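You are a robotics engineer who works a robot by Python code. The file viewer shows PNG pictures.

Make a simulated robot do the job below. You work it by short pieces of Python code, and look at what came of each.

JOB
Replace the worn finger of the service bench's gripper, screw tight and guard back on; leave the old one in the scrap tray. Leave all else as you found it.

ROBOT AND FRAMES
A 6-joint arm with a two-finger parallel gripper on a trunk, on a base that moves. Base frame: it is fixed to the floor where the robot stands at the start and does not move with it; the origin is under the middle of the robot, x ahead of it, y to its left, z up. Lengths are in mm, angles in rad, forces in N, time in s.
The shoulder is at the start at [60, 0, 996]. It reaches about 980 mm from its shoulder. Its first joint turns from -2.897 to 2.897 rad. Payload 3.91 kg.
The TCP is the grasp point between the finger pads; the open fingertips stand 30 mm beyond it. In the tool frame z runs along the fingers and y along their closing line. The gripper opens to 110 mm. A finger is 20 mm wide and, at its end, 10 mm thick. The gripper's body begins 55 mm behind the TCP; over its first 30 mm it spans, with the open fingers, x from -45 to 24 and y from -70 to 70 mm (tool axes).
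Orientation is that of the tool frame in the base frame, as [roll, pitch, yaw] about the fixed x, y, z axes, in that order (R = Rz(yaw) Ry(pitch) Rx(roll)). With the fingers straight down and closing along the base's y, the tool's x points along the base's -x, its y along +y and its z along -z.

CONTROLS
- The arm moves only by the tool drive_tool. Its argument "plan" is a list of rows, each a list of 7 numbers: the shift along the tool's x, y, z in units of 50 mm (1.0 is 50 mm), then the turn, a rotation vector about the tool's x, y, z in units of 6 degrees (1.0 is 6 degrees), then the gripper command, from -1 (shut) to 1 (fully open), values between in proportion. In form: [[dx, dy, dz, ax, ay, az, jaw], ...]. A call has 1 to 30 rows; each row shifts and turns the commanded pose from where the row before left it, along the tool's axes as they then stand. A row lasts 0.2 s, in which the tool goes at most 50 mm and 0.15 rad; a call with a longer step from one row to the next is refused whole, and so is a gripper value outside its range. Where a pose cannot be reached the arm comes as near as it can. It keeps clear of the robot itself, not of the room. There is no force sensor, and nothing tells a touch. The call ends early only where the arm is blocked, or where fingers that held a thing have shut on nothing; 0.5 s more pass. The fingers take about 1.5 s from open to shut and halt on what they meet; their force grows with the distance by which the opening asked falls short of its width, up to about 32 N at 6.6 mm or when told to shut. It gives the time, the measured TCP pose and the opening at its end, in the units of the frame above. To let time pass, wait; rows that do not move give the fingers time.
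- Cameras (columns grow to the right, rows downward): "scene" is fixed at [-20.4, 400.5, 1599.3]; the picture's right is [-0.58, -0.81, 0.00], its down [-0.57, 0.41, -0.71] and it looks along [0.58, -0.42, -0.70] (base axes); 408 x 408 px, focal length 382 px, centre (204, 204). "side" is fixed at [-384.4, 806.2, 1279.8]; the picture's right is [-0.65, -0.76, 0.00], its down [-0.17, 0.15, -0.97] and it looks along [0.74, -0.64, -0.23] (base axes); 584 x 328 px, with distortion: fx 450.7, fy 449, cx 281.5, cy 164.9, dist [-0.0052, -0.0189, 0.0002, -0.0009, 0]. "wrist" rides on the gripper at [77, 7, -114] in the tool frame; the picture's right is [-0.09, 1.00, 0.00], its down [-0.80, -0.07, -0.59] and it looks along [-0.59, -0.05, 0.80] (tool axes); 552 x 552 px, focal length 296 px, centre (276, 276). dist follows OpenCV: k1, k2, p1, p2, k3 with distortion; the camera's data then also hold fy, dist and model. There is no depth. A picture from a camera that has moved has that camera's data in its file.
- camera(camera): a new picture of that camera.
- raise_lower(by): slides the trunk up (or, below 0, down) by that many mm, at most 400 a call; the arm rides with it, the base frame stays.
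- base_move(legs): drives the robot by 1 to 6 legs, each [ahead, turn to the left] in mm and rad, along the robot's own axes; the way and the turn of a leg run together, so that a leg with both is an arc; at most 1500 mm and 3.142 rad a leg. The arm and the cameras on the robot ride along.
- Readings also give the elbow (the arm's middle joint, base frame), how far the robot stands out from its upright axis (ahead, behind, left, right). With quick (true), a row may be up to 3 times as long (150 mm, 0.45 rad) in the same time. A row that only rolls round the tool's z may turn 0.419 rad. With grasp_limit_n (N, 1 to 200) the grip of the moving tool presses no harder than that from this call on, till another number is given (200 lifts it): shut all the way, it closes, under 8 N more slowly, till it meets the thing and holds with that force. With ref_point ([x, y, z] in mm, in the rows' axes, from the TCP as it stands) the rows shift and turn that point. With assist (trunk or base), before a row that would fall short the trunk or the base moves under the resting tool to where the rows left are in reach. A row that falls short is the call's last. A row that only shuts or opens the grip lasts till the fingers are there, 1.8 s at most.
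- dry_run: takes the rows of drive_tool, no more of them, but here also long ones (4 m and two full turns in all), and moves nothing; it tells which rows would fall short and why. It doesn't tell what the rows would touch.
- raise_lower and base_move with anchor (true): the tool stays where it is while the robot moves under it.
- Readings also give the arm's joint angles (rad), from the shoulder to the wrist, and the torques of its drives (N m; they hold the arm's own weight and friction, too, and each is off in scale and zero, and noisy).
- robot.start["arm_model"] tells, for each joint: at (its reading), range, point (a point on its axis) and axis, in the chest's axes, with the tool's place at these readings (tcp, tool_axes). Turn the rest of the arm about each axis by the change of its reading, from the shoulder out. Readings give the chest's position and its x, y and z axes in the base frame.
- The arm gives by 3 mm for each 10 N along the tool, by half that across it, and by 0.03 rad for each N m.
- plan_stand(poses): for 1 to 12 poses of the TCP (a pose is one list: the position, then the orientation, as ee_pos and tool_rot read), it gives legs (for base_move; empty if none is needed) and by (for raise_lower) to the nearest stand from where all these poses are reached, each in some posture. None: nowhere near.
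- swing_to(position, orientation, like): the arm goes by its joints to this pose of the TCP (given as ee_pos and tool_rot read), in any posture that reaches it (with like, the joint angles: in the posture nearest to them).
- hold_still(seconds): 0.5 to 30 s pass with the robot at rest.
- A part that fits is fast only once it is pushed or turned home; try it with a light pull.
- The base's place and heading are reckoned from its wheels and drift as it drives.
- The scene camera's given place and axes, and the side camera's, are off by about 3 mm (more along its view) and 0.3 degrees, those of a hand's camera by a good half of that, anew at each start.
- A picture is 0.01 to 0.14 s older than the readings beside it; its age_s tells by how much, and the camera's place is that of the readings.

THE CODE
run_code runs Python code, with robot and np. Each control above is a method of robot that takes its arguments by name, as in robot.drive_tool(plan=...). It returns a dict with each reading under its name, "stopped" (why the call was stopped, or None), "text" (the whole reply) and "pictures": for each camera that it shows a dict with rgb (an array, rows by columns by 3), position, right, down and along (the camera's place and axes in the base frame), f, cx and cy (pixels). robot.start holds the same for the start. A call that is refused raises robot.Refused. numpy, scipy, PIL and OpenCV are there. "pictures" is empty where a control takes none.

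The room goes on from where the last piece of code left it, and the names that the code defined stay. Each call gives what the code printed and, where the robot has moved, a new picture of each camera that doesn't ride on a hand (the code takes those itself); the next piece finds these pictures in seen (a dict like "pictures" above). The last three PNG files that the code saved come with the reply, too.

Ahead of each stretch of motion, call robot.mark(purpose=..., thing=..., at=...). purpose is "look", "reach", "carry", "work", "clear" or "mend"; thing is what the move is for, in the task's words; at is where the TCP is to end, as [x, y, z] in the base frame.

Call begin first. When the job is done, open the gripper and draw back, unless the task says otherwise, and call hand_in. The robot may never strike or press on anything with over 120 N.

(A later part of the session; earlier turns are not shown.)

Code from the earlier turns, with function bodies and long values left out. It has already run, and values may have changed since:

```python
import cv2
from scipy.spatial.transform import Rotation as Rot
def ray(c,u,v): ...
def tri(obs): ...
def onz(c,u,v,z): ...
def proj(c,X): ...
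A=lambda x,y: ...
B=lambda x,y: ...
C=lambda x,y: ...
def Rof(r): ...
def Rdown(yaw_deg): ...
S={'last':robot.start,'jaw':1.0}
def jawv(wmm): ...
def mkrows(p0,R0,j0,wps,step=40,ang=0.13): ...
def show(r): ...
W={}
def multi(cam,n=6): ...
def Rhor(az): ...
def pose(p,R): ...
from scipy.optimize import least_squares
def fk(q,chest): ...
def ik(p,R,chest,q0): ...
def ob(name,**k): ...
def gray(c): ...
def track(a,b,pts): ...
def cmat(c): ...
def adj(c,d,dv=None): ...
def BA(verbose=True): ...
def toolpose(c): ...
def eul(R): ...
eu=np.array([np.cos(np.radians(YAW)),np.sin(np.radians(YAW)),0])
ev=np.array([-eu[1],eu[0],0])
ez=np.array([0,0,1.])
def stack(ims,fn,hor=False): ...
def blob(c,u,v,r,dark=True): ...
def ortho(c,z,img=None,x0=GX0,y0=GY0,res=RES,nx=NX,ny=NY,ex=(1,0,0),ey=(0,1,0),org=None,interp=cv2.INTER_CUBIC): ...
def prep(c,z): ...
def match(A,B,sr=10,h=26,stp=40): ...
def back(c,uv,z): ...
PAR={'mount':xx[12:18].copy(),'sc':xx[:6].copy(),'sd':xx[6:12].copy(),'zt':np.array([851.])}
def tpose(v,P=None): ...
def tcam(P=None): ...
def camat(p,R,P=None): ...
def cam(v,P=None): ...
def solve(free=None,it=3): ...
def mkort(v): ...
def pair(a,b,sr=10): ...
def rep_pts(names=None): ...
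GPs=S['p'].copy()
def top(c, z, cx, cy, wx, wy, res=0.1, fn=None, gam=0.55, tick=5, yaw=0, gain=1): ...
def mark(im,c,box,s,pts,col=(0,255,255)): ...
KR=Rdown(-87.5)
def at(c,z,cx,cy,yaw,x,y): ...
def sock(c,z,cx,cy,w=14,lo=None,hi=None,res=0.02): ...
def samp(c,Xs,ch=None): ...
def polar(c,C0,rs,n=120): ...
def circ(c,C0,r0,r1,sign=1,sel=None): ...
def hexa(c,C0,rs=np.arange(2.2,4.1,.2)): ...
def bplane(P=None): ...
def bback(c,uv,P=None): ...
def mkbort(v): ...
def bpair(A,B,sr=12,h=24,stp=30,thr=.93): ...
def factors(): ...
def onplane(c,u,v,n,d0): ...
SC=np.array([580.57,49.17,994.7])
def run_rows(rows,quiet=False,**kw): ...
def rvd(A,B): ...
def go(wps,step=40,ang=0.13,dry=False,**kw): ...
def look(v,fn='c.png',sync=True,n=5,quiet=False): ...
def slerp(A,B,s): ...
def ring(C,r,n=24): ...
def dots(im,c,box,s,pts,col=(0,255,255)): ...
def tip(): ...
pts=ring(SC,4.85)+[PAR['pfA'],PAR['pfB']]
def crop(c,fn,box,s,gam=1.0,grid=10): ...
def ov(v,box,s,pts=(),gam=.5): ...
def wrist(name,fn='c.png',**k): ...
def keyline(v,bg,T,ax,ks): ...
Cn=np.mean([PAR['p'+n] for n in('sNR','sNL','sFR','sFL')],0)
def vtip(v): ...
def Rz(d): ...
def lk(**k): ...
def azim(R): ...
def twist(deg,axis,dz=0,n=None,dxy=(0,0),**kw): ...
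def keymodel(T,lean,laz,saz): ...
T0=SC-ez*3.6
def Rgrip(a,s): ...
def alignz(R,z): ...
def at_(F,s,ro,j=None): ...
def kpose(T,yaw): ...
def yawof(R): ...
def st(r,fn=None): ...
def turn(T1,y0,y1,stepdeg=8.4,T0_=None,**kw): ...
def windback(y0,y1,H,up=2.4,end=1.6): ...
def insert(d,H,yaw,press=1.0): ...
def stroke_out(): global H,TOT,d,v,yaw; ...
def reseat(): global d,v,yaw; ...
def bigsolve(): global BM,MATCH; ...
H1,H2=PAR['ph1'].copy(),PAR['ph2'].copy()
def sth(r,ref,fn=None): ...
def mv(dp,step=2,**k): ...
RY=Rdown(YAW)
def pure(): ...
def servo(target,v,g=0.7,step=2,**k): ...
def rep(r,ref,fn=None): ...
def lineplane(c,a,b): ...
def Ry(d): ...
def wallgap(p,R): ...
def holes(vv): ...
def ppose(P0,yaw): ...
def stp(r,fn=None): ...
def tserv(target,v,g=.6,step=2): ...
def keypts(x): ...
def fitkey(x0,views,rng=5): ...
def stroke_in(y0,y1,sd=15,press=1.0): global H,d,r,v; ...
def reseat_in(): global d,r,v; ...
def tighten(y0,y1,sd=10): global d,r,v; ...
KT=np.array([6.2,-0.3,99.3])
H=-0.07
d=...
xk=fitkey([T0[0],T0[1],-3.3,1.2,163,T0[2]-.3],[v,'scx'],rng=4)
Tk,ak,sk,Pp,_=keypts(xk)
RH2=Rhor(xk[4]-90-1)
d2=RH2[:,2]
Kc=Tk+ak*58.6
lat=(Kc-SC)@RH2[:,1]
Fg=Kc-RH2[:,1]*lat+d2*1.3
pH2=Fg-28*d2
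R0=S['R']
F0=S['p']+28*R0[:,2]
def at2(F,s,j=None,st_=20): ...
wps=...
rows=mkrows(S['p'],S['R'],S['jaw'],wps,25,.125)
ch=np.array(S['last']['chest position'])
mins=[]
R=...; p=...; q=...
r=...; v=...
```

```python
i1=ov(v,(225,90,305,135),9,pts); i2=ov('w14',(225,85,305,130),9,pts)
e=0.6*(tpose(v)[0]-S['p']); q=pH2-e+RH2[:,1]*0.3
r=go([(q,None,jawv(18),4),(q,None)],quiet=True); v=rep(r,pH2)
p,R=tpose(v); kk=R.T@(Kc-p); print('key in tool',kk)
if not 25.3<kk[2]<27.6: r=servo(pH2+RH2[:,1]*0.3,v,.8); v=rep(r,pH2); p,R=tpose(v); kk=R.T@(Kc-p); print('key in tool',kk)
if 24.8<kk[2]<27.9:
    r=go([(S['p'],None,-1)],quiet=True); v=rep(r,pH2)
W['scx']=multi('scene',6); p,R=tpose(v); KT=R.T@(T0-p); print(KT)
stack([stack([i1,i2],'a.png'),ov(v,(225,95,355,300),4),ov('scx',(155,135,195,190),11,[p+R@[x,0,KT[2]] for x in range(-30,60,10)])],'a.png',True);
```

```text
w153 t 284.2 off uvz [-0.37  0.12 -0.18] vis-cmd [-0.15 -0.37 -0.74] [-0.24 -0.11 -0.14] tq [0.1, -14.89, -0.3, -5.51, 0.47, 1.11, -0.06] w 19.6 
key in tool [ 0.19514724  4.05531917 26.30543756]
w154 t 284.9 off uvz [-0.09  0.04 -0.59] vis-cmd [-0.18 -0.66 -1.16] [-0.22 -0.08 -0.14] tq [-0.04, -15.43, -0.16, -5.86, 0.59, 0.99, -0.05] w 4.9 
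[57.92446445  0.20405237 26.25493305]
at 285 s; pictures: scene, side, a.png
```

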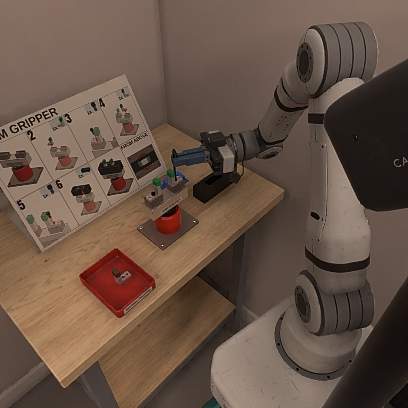

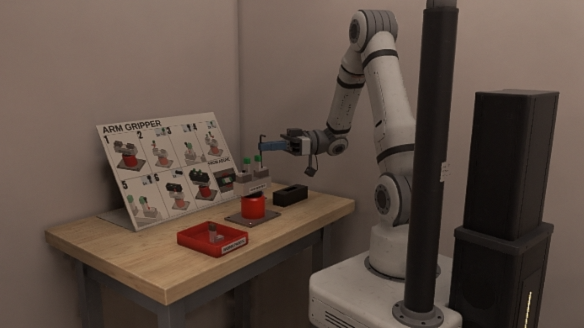

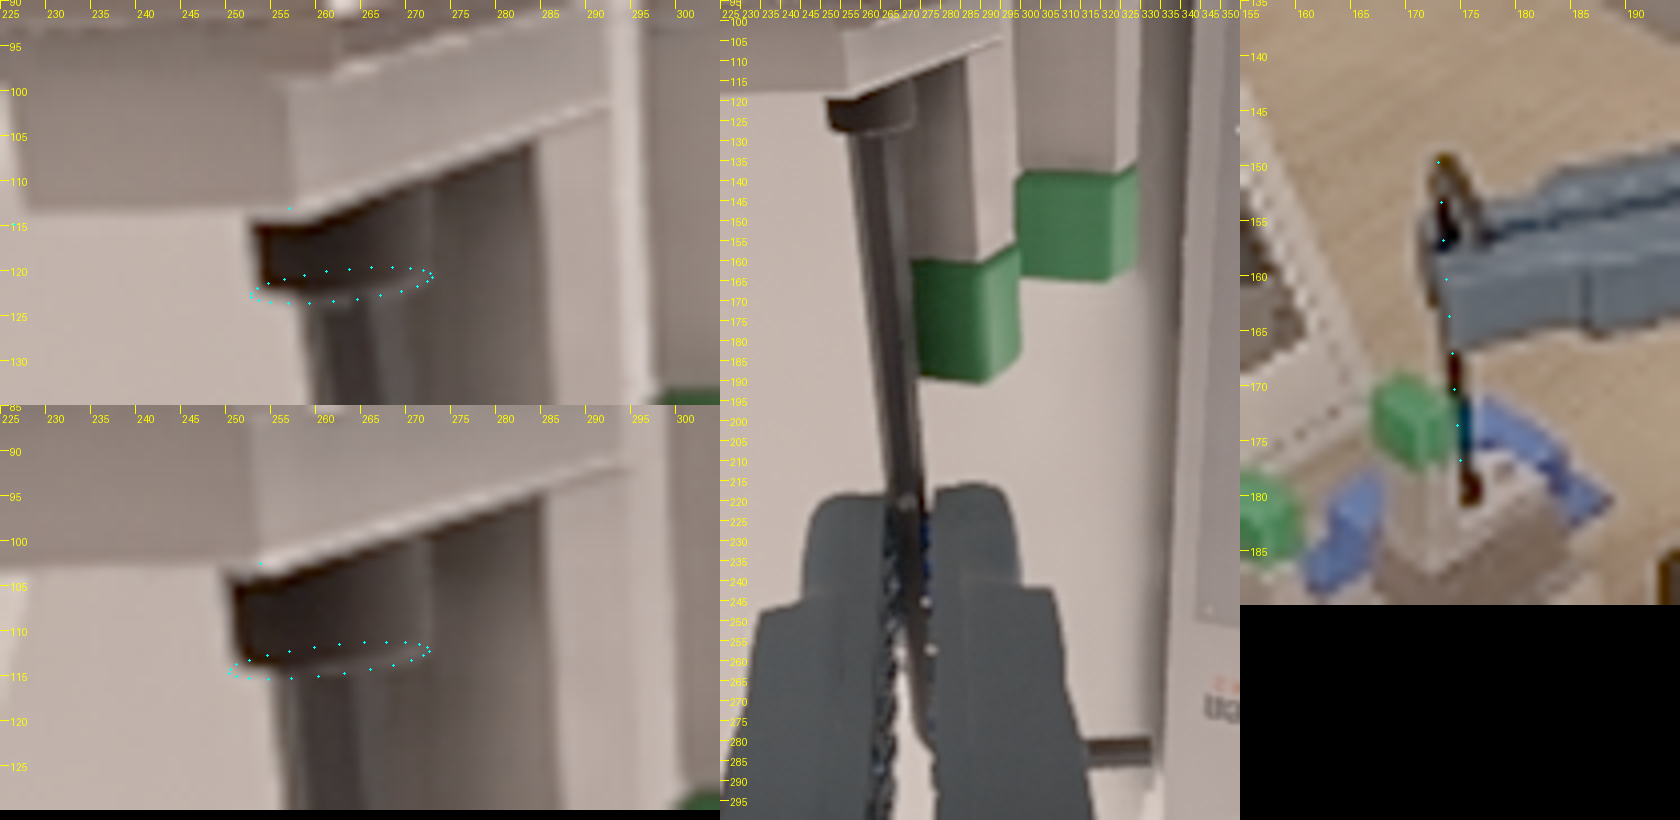

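```python
KG=tpose('w9')[0].copy(); KG[2]=PAR['zt'][0]+30.3; KG[1]-=0.5
robot.mark(purpose='carry',thing='hex key',at=list(KG))
S['p']=S['p']+0.6*(tpose(v)[0]-S['p'])
r=mv([0,0,10],2.5); v=rep(r,pH2)
R0=S['R']; F0=S['p']+28*R0[:,2]; RK=Rdown(-83)
def at3(F,s): R=slerp(R0,RK,s); return (np.array(F)-28*R[:,2],R)
wps=[at3(F0+ez*8-d2*10,.1),at3([600,15,1068],.4),at3([650,-30,1050],.75),at3([720,-75,1010],1),([800,-88,975],KR),([858,-84,920],KR),(KG+ez*14,KR,None,14)]
rr=go(wps,step=28,ang=.125,dry=True)
if r['width']>4.3 and 'every row' in rr['text']:
    r=go(wps,step=28,ang=.125,quiet=True); v=rep(r,KG,'c.png')
```

```text
w155 t 286.0 off uvz [0.02 0.28 9.27] vis-cmd [ 0.19 -0.33 -0.6 ] [-0.26 -0.08 -0.17] tq [-0.26, -15.3, -0.02, -5.95, 0.57, 1.03, -0.01] w 4.9 
24 every row is in reach
w156 t 291.3 off uvz [ 0.18 -0.92 15.72] vis-cmd [-0.87 -0.35  1.72] [ 0.04 -0.01 -0.21] tq [-0.08, -28.04, -0.2, -9.64, -0.1, -0.04, -0.1] w 4.9
at 291 s; pictures: scene, side, c.png
```

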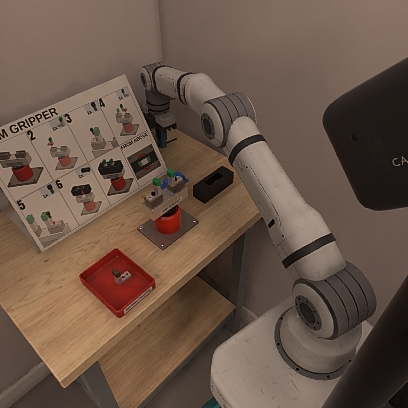

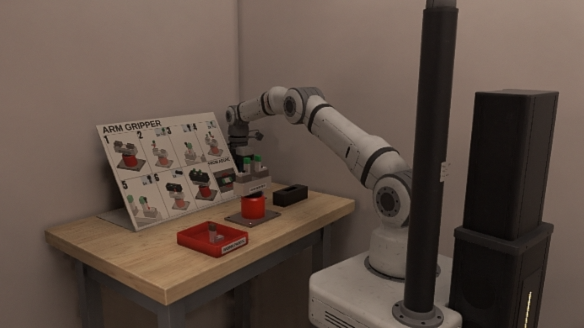

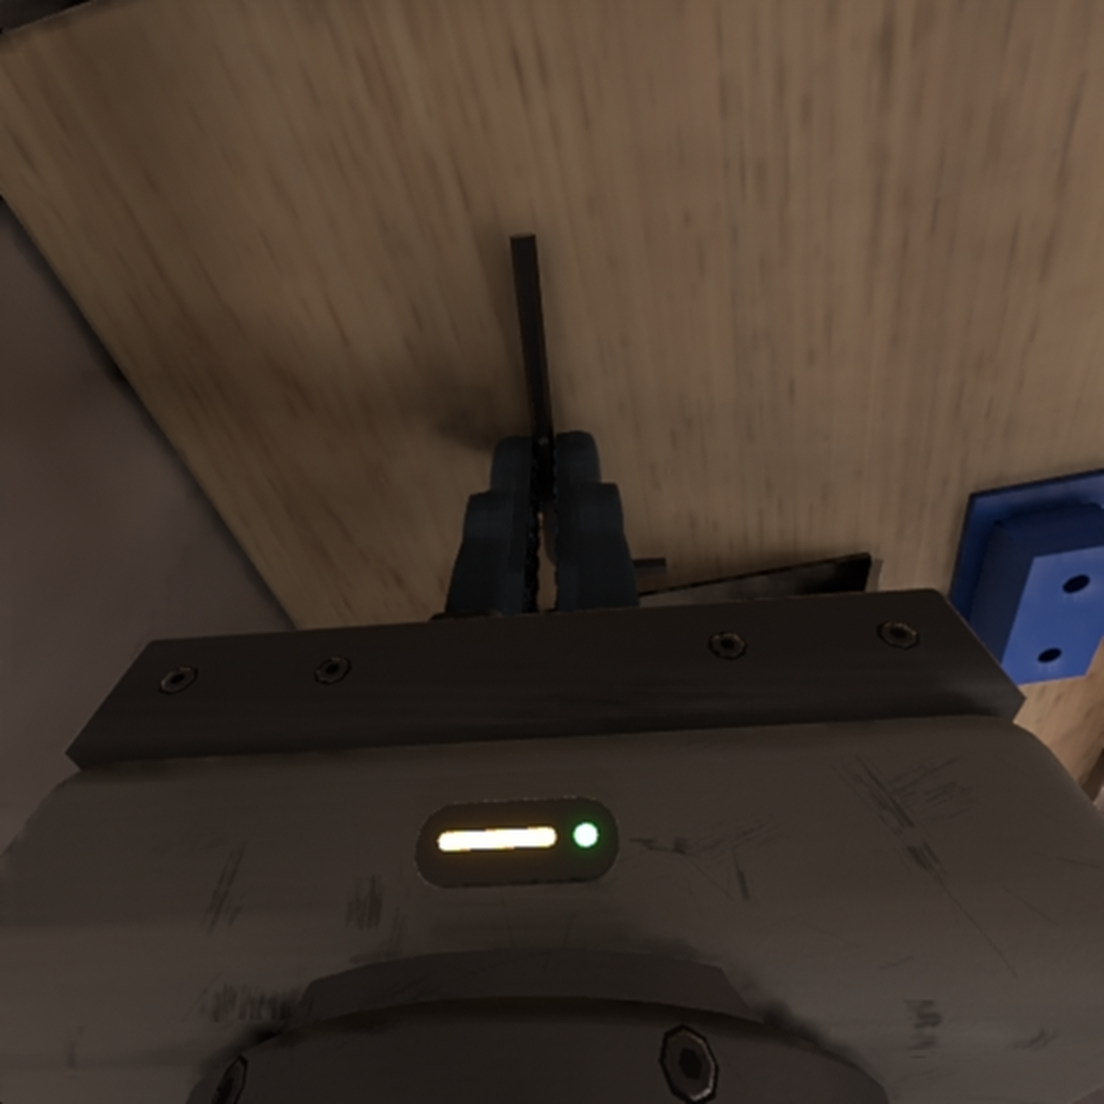

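```python
e=0.7*(tpose(v)[0]-S['p'])
r=go([(KG-e+ez*3,None,None,6),(KG-e,None,None,1.5),(KG-e,None)],quiet=True); v=rep(r,KG)
if tpose(v)[0][2]-KG[2]>1.2: r=servo(KG,v,.9); v=rep(r,KG)
robot.mark(purpose='clear',thing='hex key',at=list(KG+ez*30))
p=S['p'].copy()
r=go([(p,None,jawv(20)),(p+ez*12,None),(p+ez*32+[-6,-5,0],None)],quiet=True); v=rep(r,KG); vKey=v
robot.mark(purpose='reach',thing='guard',at=list(GPs))
r=go([([790,-95,955],Rdown(-85),jawv(45)),(GPs+ez*64+ev*25,RY,jawv(70)),(GPs+ez*52,RY,None,15)],step=30,quiet=True); v=rep(r,GPs,'c.png')
stack([top(cam(vKey),853,850,-90,56,110,res=.15),top(cam('w8'),853,850,-90,56,110,res=.15),top(cam(v),889.5,*GPs[:2],60,140,res=.15,yaw=10.8,tick=10,gam=.45)],'a.png',True);
```

```text
w157 t 292.6 off uvz [ 1.21 -0.1   0.39] vis-cmd [-0.48 -1.45  1.59] [ 0.08 -0.04 -0.24] tq [-0.25, -29.4, 0.01, -9.13, -0.15, -0.04, -0.05] w 4.9 
w158 t 294.1 off uvz [ 5.33 -7.54 32.43] vis-cmd [-1.01 -1.89  1.64] [ 0.12 -0.14 -0.24] tq [-0.29, -28.2, -0.12, -9.65, -0.17, 0.09, -0.03] w 19.6 
w159 t 296.5 off uvz [-1.75 -0.4  52.97] vis-cmd [-0.72  1.65  0.97] [-0.25 -0.07 -0.29] tq [-0.37, -16.84, -0.23, -8.25, -0.18, 0.05, -0.02] w 69.7
at 297 s; pictures: scene, side, c.png, a.png
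```

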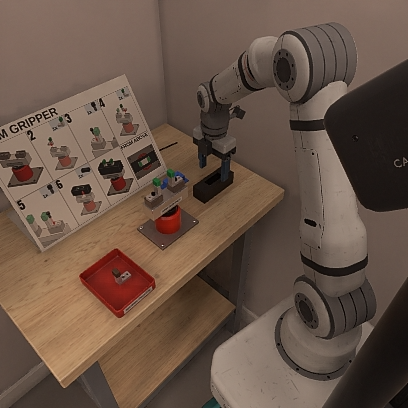

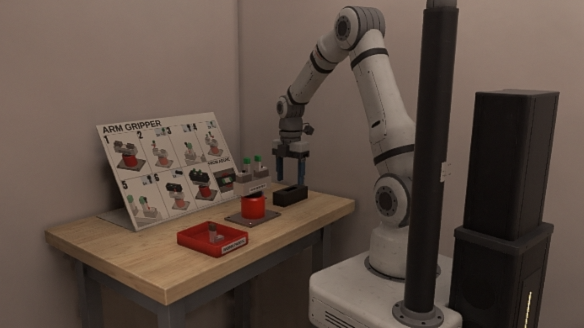

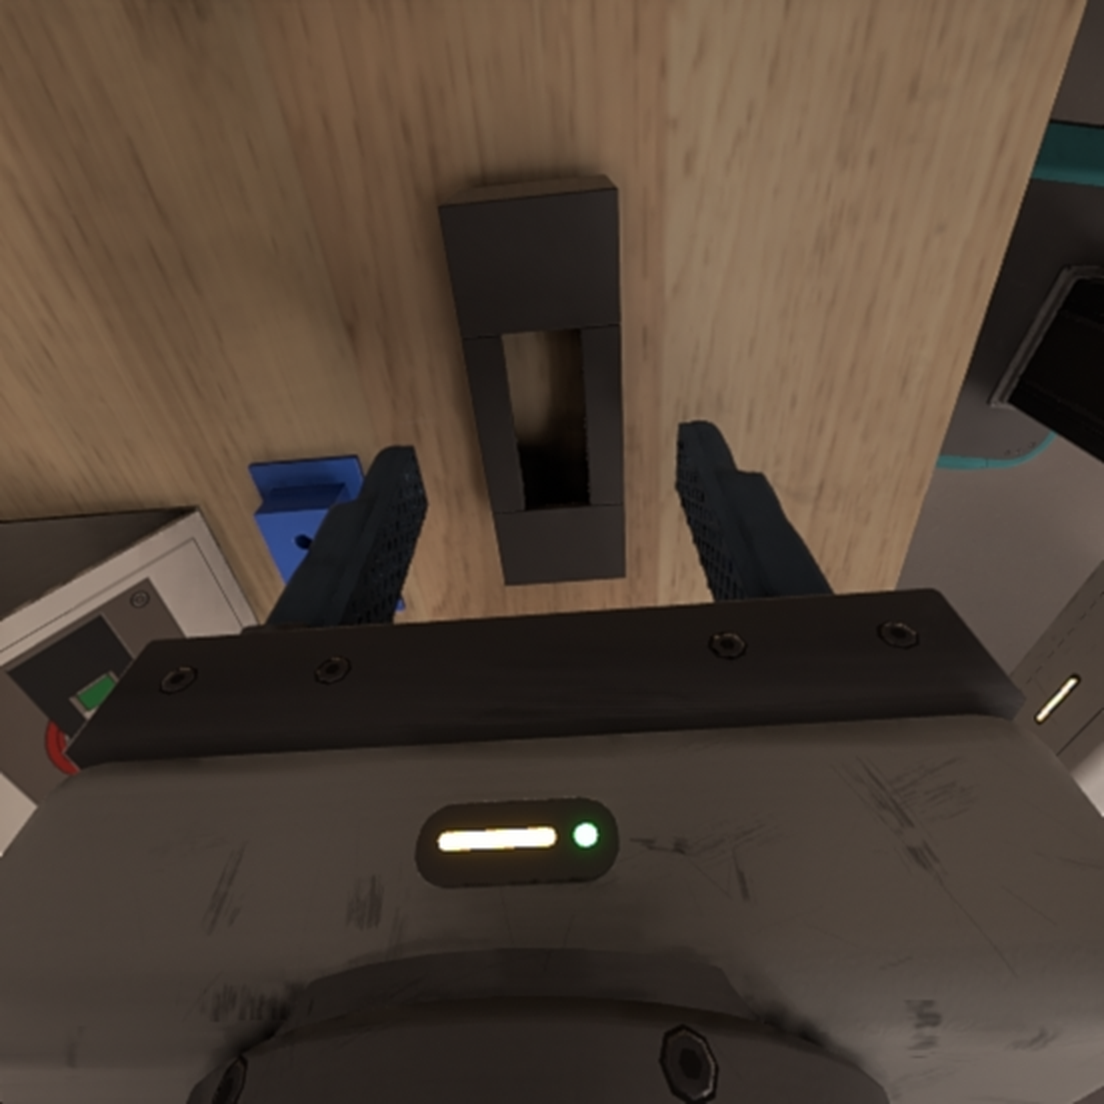

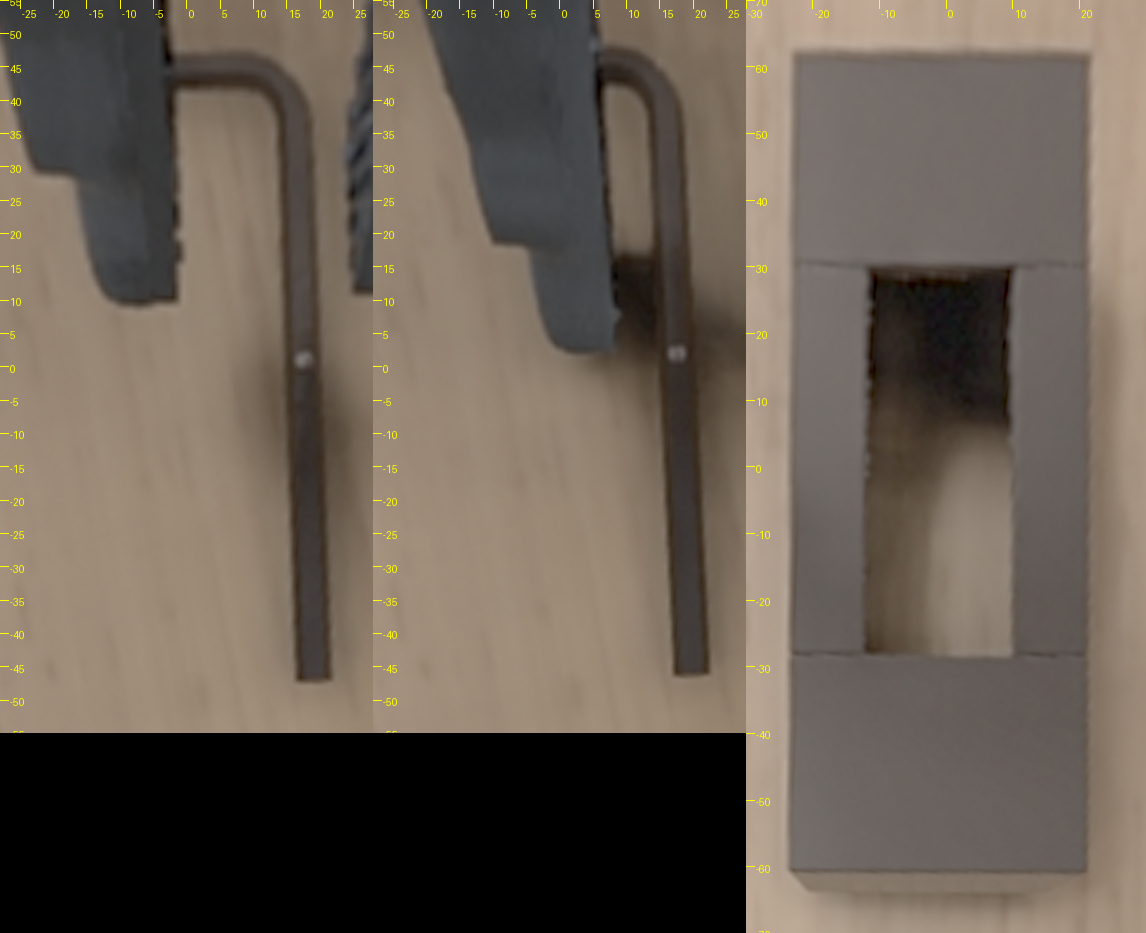

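```python
gP=GPs-ev*0.9-eu*0.8; gP[2]=888
e=0.6*(tpose(v)[0]-S['p'])
r=go([(gP-e+ez*12,None,jawv(62),15),(gP-e,None,jawv(56),6),(gP-e,None)],quiet=True); v=rep(r,gP)
r=go([(S['p'],None,-1)],quiet=True); v=rep(r,gP); vG=v
hG=(PAR['pgNR'][2]+PAR['pgFR'][2]-PAR['pgNRb'][2]-PAR['pgFRb'][2])/2; zG=(PAR['pgNR'][2]+PAR['pgFR'][2])/2; print(hG,zG)
def guardpose(c,z,C0):
    # centre line and near end of the guard's top face, in bench axes about C0
    C0=np.array([C0[0],C0[1],z]); out=[]
    for sg in (-1,1):
        us=np.arange(34,57,2.); ss=np.arange(18,27,.05)
        a=samp(c,C0+us[:,None,None]*eu+sg*ss[None,:,None]*ev); out.append(sg*np.median(ss[np.gradient(a,axis=1).argmax(1)]))
    vs=np.arange(-8,8.1,1.); ss=np.arange(24,35,.05); a=samp(c,C0+vs[:,None,None]*ev+ss[None,:,None]*eu).mean(0)
    return round(np.mean(out),2),round(out[1]-out[0],2),round(ss[abs(np.gradient(a)).argmax()],2)
G0=(PAR['pgNR']+PAR['pgFR'])/2-eu*61.2; print(G0,Cn)
g0=guardpose(cam('w4'),zG,G0); g1=guardpose(cam(vG),PAR['zt'][0]+hG,gP); print(g0,g1)
stack([top(cam('w4'),zG,*(G0+eu*40)[:2],56,56,res=.08,yaw=10.8,gam=.45),top(cam(vG),PAR['zt'][0]+hG,*(gP+eu*40)[:2],56,56,res=.08,yaw=10.8,gam=.45)],'a.png',True);
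if 43<r['width']<45.5:
    robot.mark(purpose='carry',thing='guard',at=list(G0))
    p=S['p'].copy(); hv=G0+ez*78
    r=go([(p+ez*12,None,None,6),(p+ez*110,None),(p+ez*180-eu*35-ev*2,None),(hv+eu*70+ez*4,None),(hv+eu*14,None),(hv,None,None,7),(hv,None)],step=28,quiet=True); v=rep(r,G0,'c.png')
```

```text
w160 t 297.9 off uvz [1.05 0.79 1.26] vis-cmd [0.54 0.11 1.85] [-0.22  0.17 -0.24] tq [-0.42, -17.85, -0.16, -7.03, -0.11, -0.08, -0.03] w 56.3 
w161 t 299.1 off uvz [ 1.11 -0.33  0.67] vis-cmd [-0.55 -0.16  1.26] [ 0.1  -0.09 -0.27] tq [-0.66, -17.31, -0.25, -7.49, -0.15, -0.02, -0.06] w 44.3 
38.78048844869386 999.767158655713
[573.84588367  83.56961482 999.76715866] [574.20573686  83.49512876 860.5759905 ]
(np.float64(0.0), np.float64(44.7), np.float64(26.05)) (np.float64(-0.59), np.float64(45.38), np.float64(28.85))
w162 t 302.9 off uvz [ 3.400e-01 -7.000e-02  7.875e+01] vis-cmd [-0.01 -0.35  0.75] [ 0.13 -0.11 -0.31] tq [-0.27, -13.2, -0.11, -9.37, -0.03, -0.04, -0.12] w 44.3
at 303 s; pictures: scene, side, a.png, c.png
```

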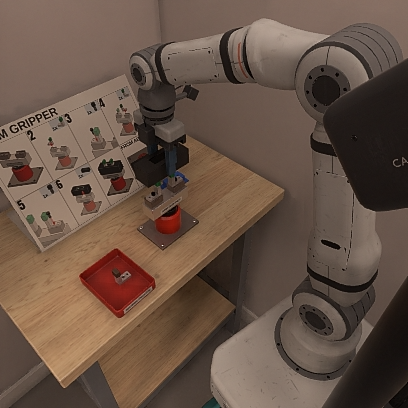

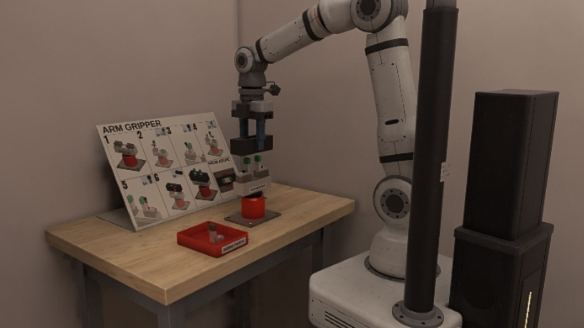

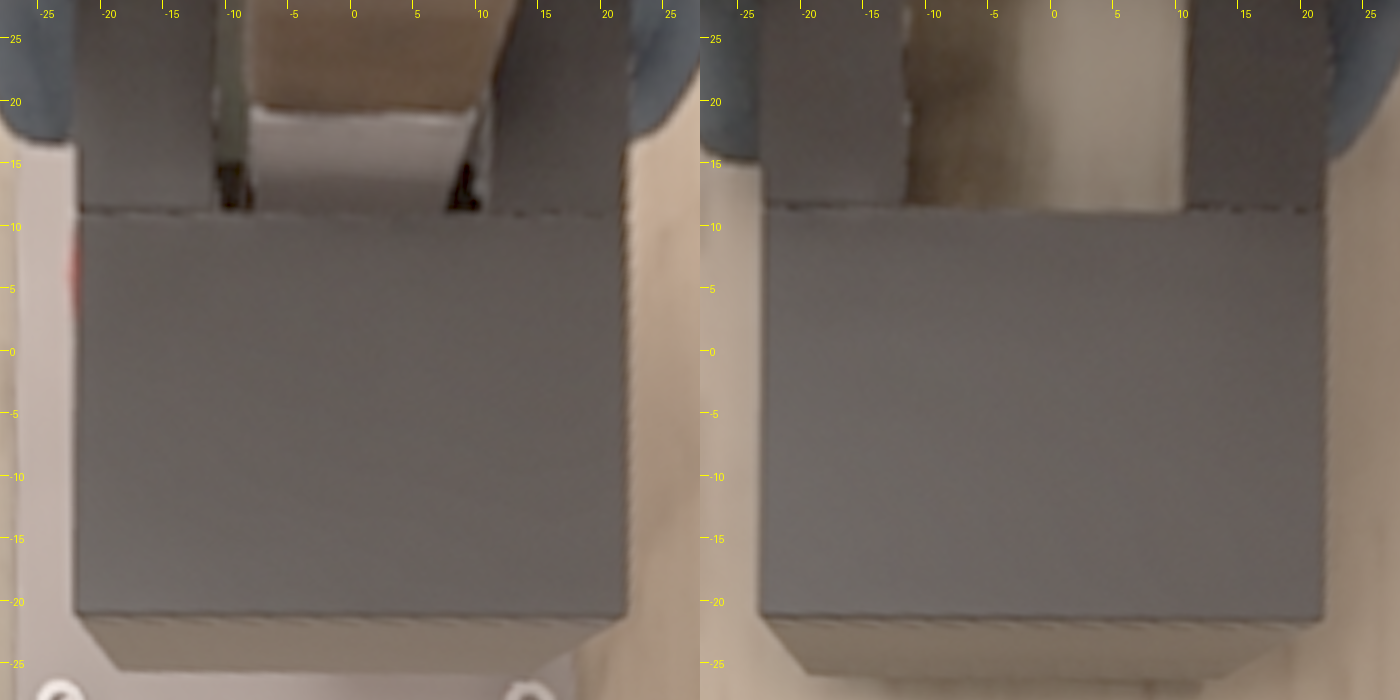

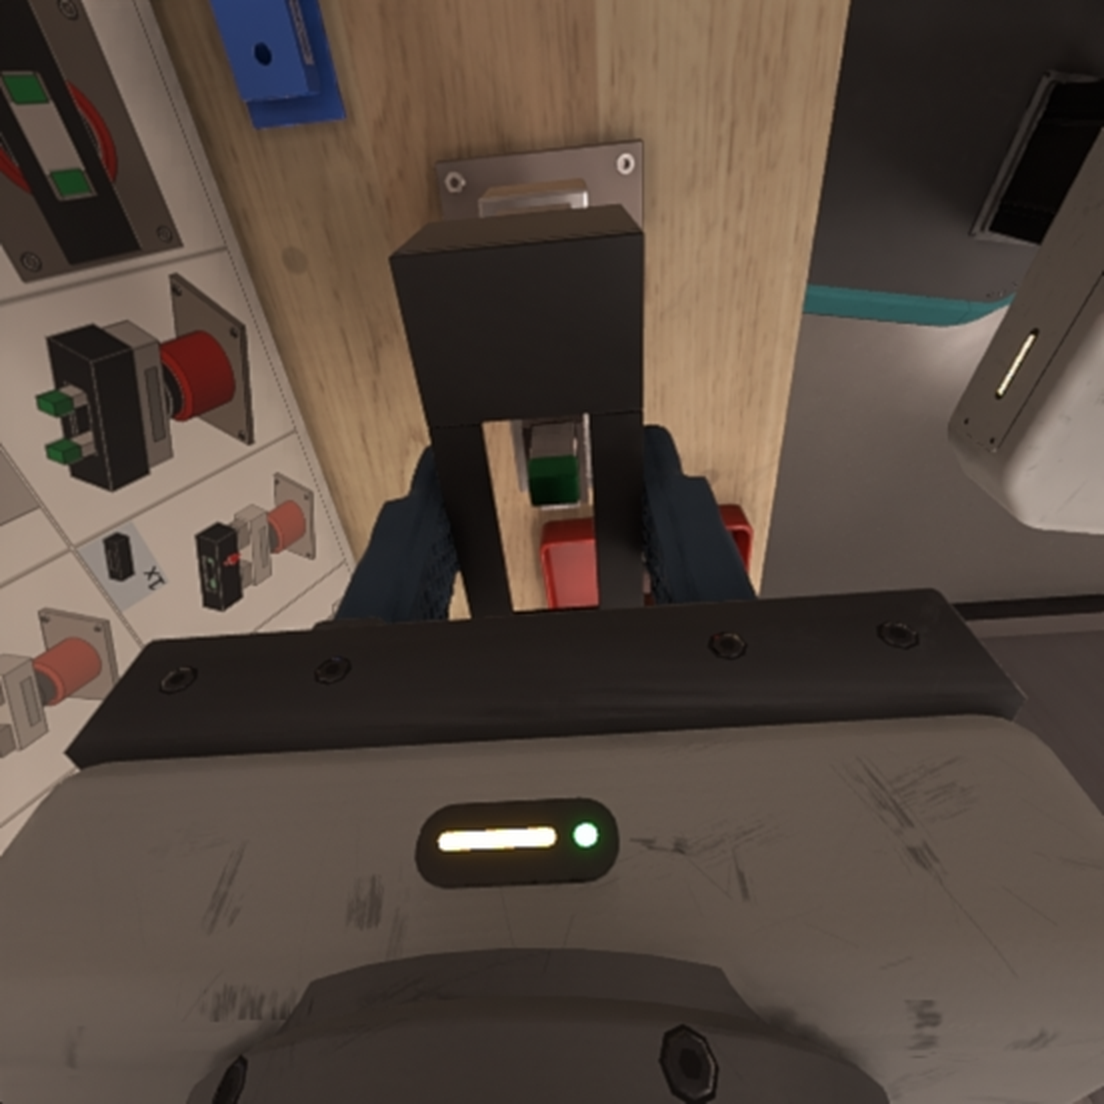

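```python
def corners(vv,guess):
    g=np.sqrt(gray(W[vv])); p=(np.array(guess,np.float32)-.5).reshape(-1,1,2)
    return cv2.cornerSubPix(g,p,(4,4),(-1,-1),(3,50,.01)).reshape(-1,2)+.5
uA=corners('w6',[(196.8,125.2),(321.5,114.2),(242.5,206.5),(294.5,203),(310.6,99.7)]); uB=corners(v,[(195.5,128.5),(322,116),(241.5,210.5),(295,207),(311,102)])
print(uA.round(1).tolist(),uB.round(1).tolist())
p4,R4=tpose('w4'); zt4=p4[2]-zG
Q=np.array([onplane(tcam(),*u,ez,zt4+(40 if i==4 else 0)) for i,u in enumerate(uA)])
so=least_squares(lambda x:(proj(tcam(),Q@Rz(x[3]).T+x[:3])-uB).ravel(),np.zeros(4)); print(so.x.round(2),so.fun.round(1))
gx=so.x; RGd=R4@Rz(-gx[3]*.5); pGd=p4-RGd@gx[:3]; print(pGd,eul(RGd),eul(tpose(v)[1]))
stack([ov('w6',(185,90,335,220),4),ov(v,(185,90,335,220),4)],'a.png',True);
```

```text
[[196.8000030517578, 125.0999984741211], [321.70001220703125, 114.0999984741211], [242.0, 207.0], [294.0, 203.3000030517578], [310.8999938964844, 100.0]] [[194.1999969482422, 129.10000610351562], [322.1000061035156, 116.30000305175781], [241.0, 211.5], [293.29998779296875, 206.0], [310.29998779296875, 102.0]]
[-0.49 -0.01 -2.74 -0.43] [ 0.1 -0.3 -0.8  0.2  0.1 -0.4  0.5  0.9  0.2 -0.4]
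[574.28245468  82.94851823 998.15912721] [-1.7978e+02  1.5000e-01 -7.9230e+01] [-1.7987e+02  1.1000e-01 -7.9510e+01]
at 303 s; pictures: a.png
```

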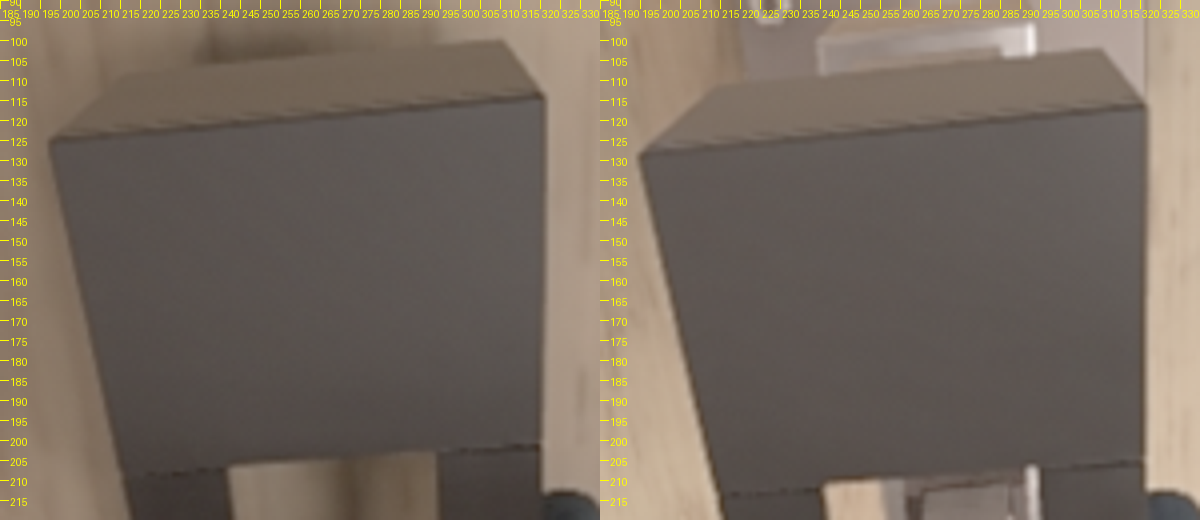

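```python
pGd=np.array([574.2,83.05,998.2])
r=servo(pGd+ez*35,v,.6,11); v=rep(r,pGd)
r=servo(pGd+ez*22,v,.7,4); v=rep(r,pGd)
if r['joint torques'][3]<-8.2:
    r=servo(pGd+ez*8,v,.7,4); v=rep(r,pGd)
    if r['joint torques'][3]<-8:
        r=servo(pGd+ez*3,v,.8,1.5); v=rep(r,pGd)
W['sdx']=multi('side',6)
stack([ov(v,(185,90,335,310),3),ov('sdx',(225,145,280,200),12),ov('sd',(225,145,280,200),12)],'a.png',True);
```

```text
w163 t 304.2 off uvz [-0.17  0.52 34.86] vis-cmd [0.47 0.06 0.31] [ 0.19 -0.07 -0.27] tq [-0.23, -13.97, -0.16, -8.63, -0.12, -0.04, -0.04] w 44.3 
w164 t 305.3 off uvz [ 0.47 -0.24 23.42] vis-cmd [ 0.18 -0.47  1.64] [ 0.18 -0.1  -0.26] tq [-0.12, -13.74, -0.17, -8.54, -0.11, -0.08, -0.07] w 44.3 
w165 t 306.5 off uvz [0.13 0.32 8.37] vis-cmd [ 0.46 -0.4   1.52] [ 0.17 -0.07 -0.27] tq [-0.46, -13.62, -0.21, -8.29, -0.11, -0.1, -0.02] w 44.3 
w166 t 307.6 off uvz [-0.01  0.24  3.34] vis-cmd [ 0.61 -0.27  1.55] [ 0.22 -0.08 -0.21] tq [-0.65, -13.69, -0.17, -8.52, -0.16, -0.1, -0.01] w 44.3
at 308 s; pictures: scene, side, a.png
```

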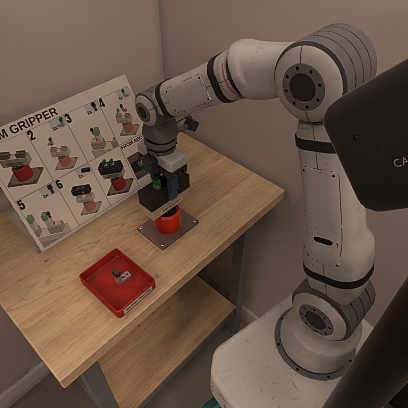

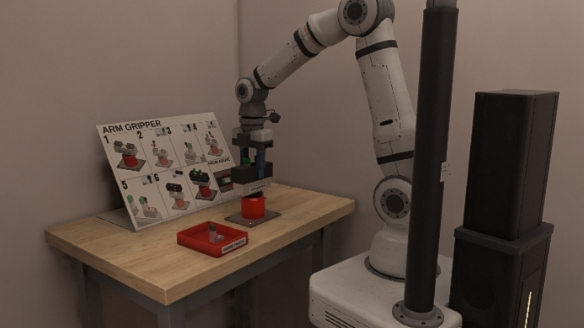

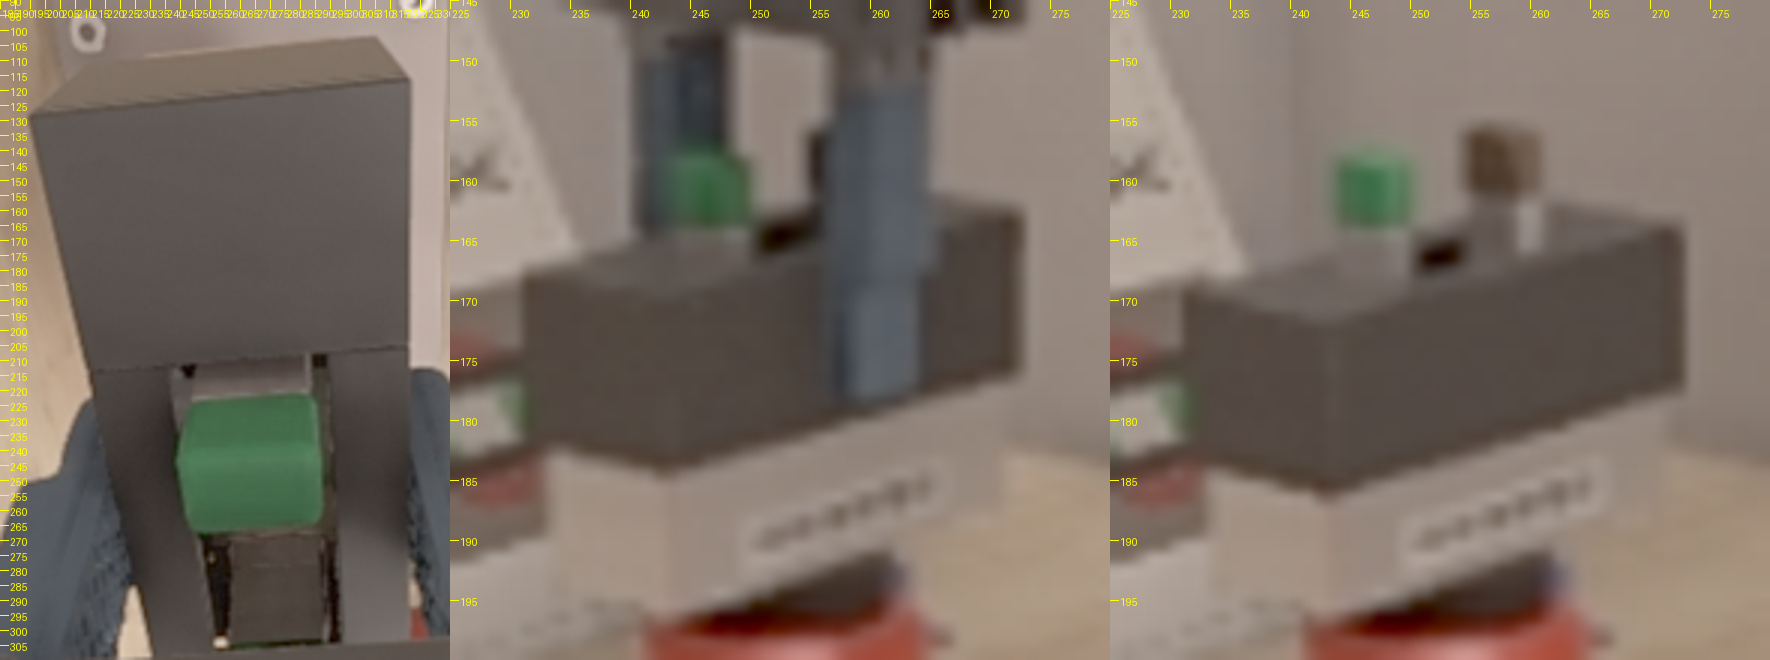

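```python
robot.mark(purpose='work',thing='guard',at=list(pGd))
def gslip(vv): return (corners(vv,uB[[0,1]])-uB[[0,1]]).round(1).ravel()
for dz in (-5,-3,-3):
    r=mv([0,0,dz],1.3); v=rep(r,pGd); print('   slip',gslip(v))
W['sdx']=multi('side',6)
stack([ov('sdx',(225,145,280,200),12),ov('sd',(225,145,280,200),12)],'a.png',True);
```

```text
w167 t 308.6 off uvz [-0.17  0.23 -0.06] vis-cmd [ 0.57 -0.11  3.16] [ 0.14 -0.09 -0.25] tq [-1.62, -11.9, -0.28, -6.4, 0.43, 0.59, 0.0] w 44.3 
   slip [-0.2 -0.   0.1  0.2]
w168 t 309.3 off uvz [-0.02  0.1  -1.18] vis-cmd [ 0.46 -0.28  5.03] [-0.16  0.14 -0.26] tq [-0.17, -10.24, -0.12, -5.37, 0.11, -0.48, -0.15] w 44.3 
   slip [-0.3  0.1  0.   0.2]
w169 t 310.2 off uvz [-0.02  0.1  -1.19] vis-cmd [ 0.47 -0.28  8.03] [-0.15  0.13 -0.27] tq [-0.32, -5.69, -0.15, -2.55, -0.15, -0.15, -0.09] w 44.3 
   slip [-0.3  0.1 -0.   0.1]
at 310 s; pictures: scene, side, a.png
```

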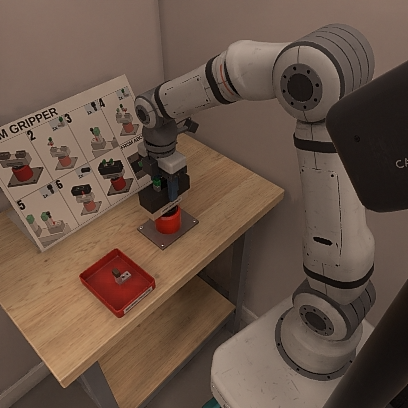

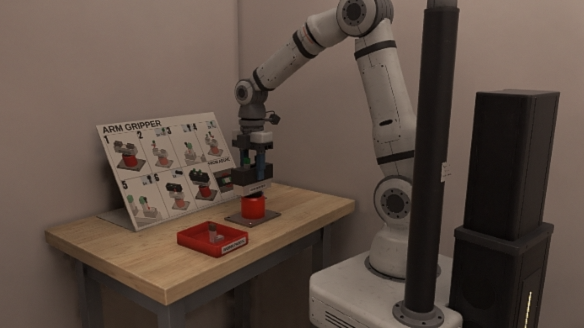

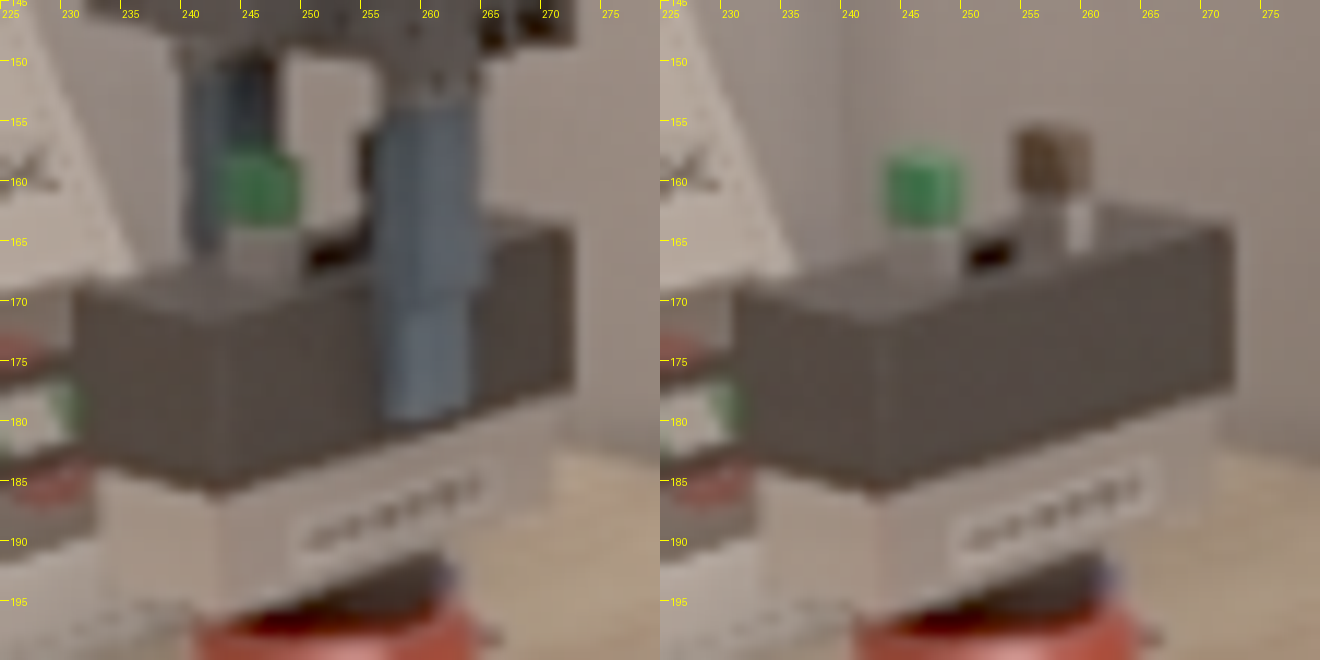

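```python
r=mv([0,0,6.5],2.2); v=rep(r,pGd)
for i in range(3):
    if r['joint torques'][3]<-9.3 or tpose(v)[0][2]-pGd[2]>-0.6: break
    r=mv([0,0,0.9],.5); v=rep(r,pGd); print('   slip',gslip(v))
```

```text
w170 t 311.1 off uvz [-0.02  0.09 -1.19] vis-cmd [ 0.46 -0.29  1.52] [-0.15  0.14 -0.27] tq [-0.33, -14.42, -0.18, -8.24, -0.08, -0.3, -0.13] w 44.3 
w171 t 311.7 off uvz [-0.01  0.1  -1.19] vis-cmd [ 0.47 -0.29  0.62] [-0.15  0.13 -0.27] tq [-0.01, -15.59, -0.22, -9.25, -0.27, 0.05, 0.04] w 44.3 
   slip [-0.3  0.1 -0.   0.1]
w172 t 312.2 off uvz [-0.02  0.11 -1.19] vis-cmd [ 0.47 -0.28 -0.28] [-0.14  0.14 -0.27] tq [0.23, -15.46, -0.11, -9.18, 0.0, -0.37, -0.05] w 44.3 
   slip [-0.3  0.1 -0.   0.1]
w173 t 312.9 off uvz [-0.04  0.13 -1.18] vis-cmd [ 0.49 -0.26 -1.17] [-0.16  0.15 -0.27] tq [-0.85, -18.06, -0.16, -11.94, 0.32, -0.72, -0.06] w 44.3 
   slip [-0.3  0.1 -0.   0.1]
at 313 s; pictures: scene, side
```

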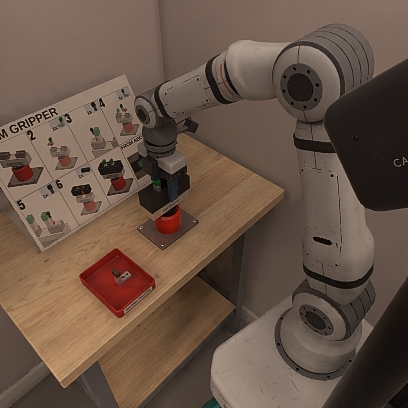

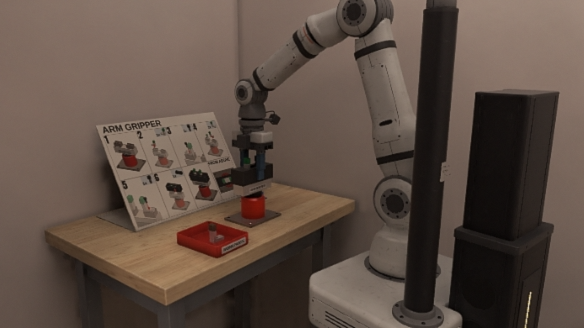

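```python
pE=np.array([510,30,1150.])
robot.mark(purpose='clear',thing='guard',at=list(pE))
p=S['p']-ez*2.9
r=go([(p,None,None,1.5),(p,None,jawv(70)),(p+ez*25,None,jawv(85)),(p+ez*80,None,1.0),(pE,None)],step=28,quiet=True); v=rep(r,pE,'c.png')
W['scx']=multi('scene',8);W['sdx']=multi('side',8)
stack([ov('sc',(0,70,300,330),2,gam=.7),ov('scx',(0,70,300,330),2,gam=.7)],'a.png',True)
stack([stack([ov(a,(225,145,280,200),9) for a in('sd','sdx')],'b.png',True),stack([ov(a,(135,160,195,220),8) for a in('sc','scx')],'b.png',True)],'b.png')
print('holder',onz(cam(v),*blob(W[v],*proj(cam(v),H1),7),H1[2])-H1)
pp=[(80,276),(116,249),(155,281),(120,314),(42,252),(125,75),(177,142)]
print((track(W['sc'],W['scx'],pp)-pp).round(1).tolist())
```

```text
w174 t 315.8 off uvz [-0.26  0.12 -0.23] vis-cmd [ 0.07  0.28 -0.23] [-0.01 -0.03 -0.26] tq [-0.64, -8.48, -0.22, -9.69, -0.2, 0.11, 0.01] w 110.0 
holder [-0.11064259  0.11345295  0.02412251]
[[0.1, -0.0], [-0.0, 0.0], [0.0, 0.0], [0.0, -0.0], [0.0, -0.0], [-0.2, 0.2], [-0.1, 0.2]]
at 316 s; pictures: scene, side, c.png, a.png, b.png
```

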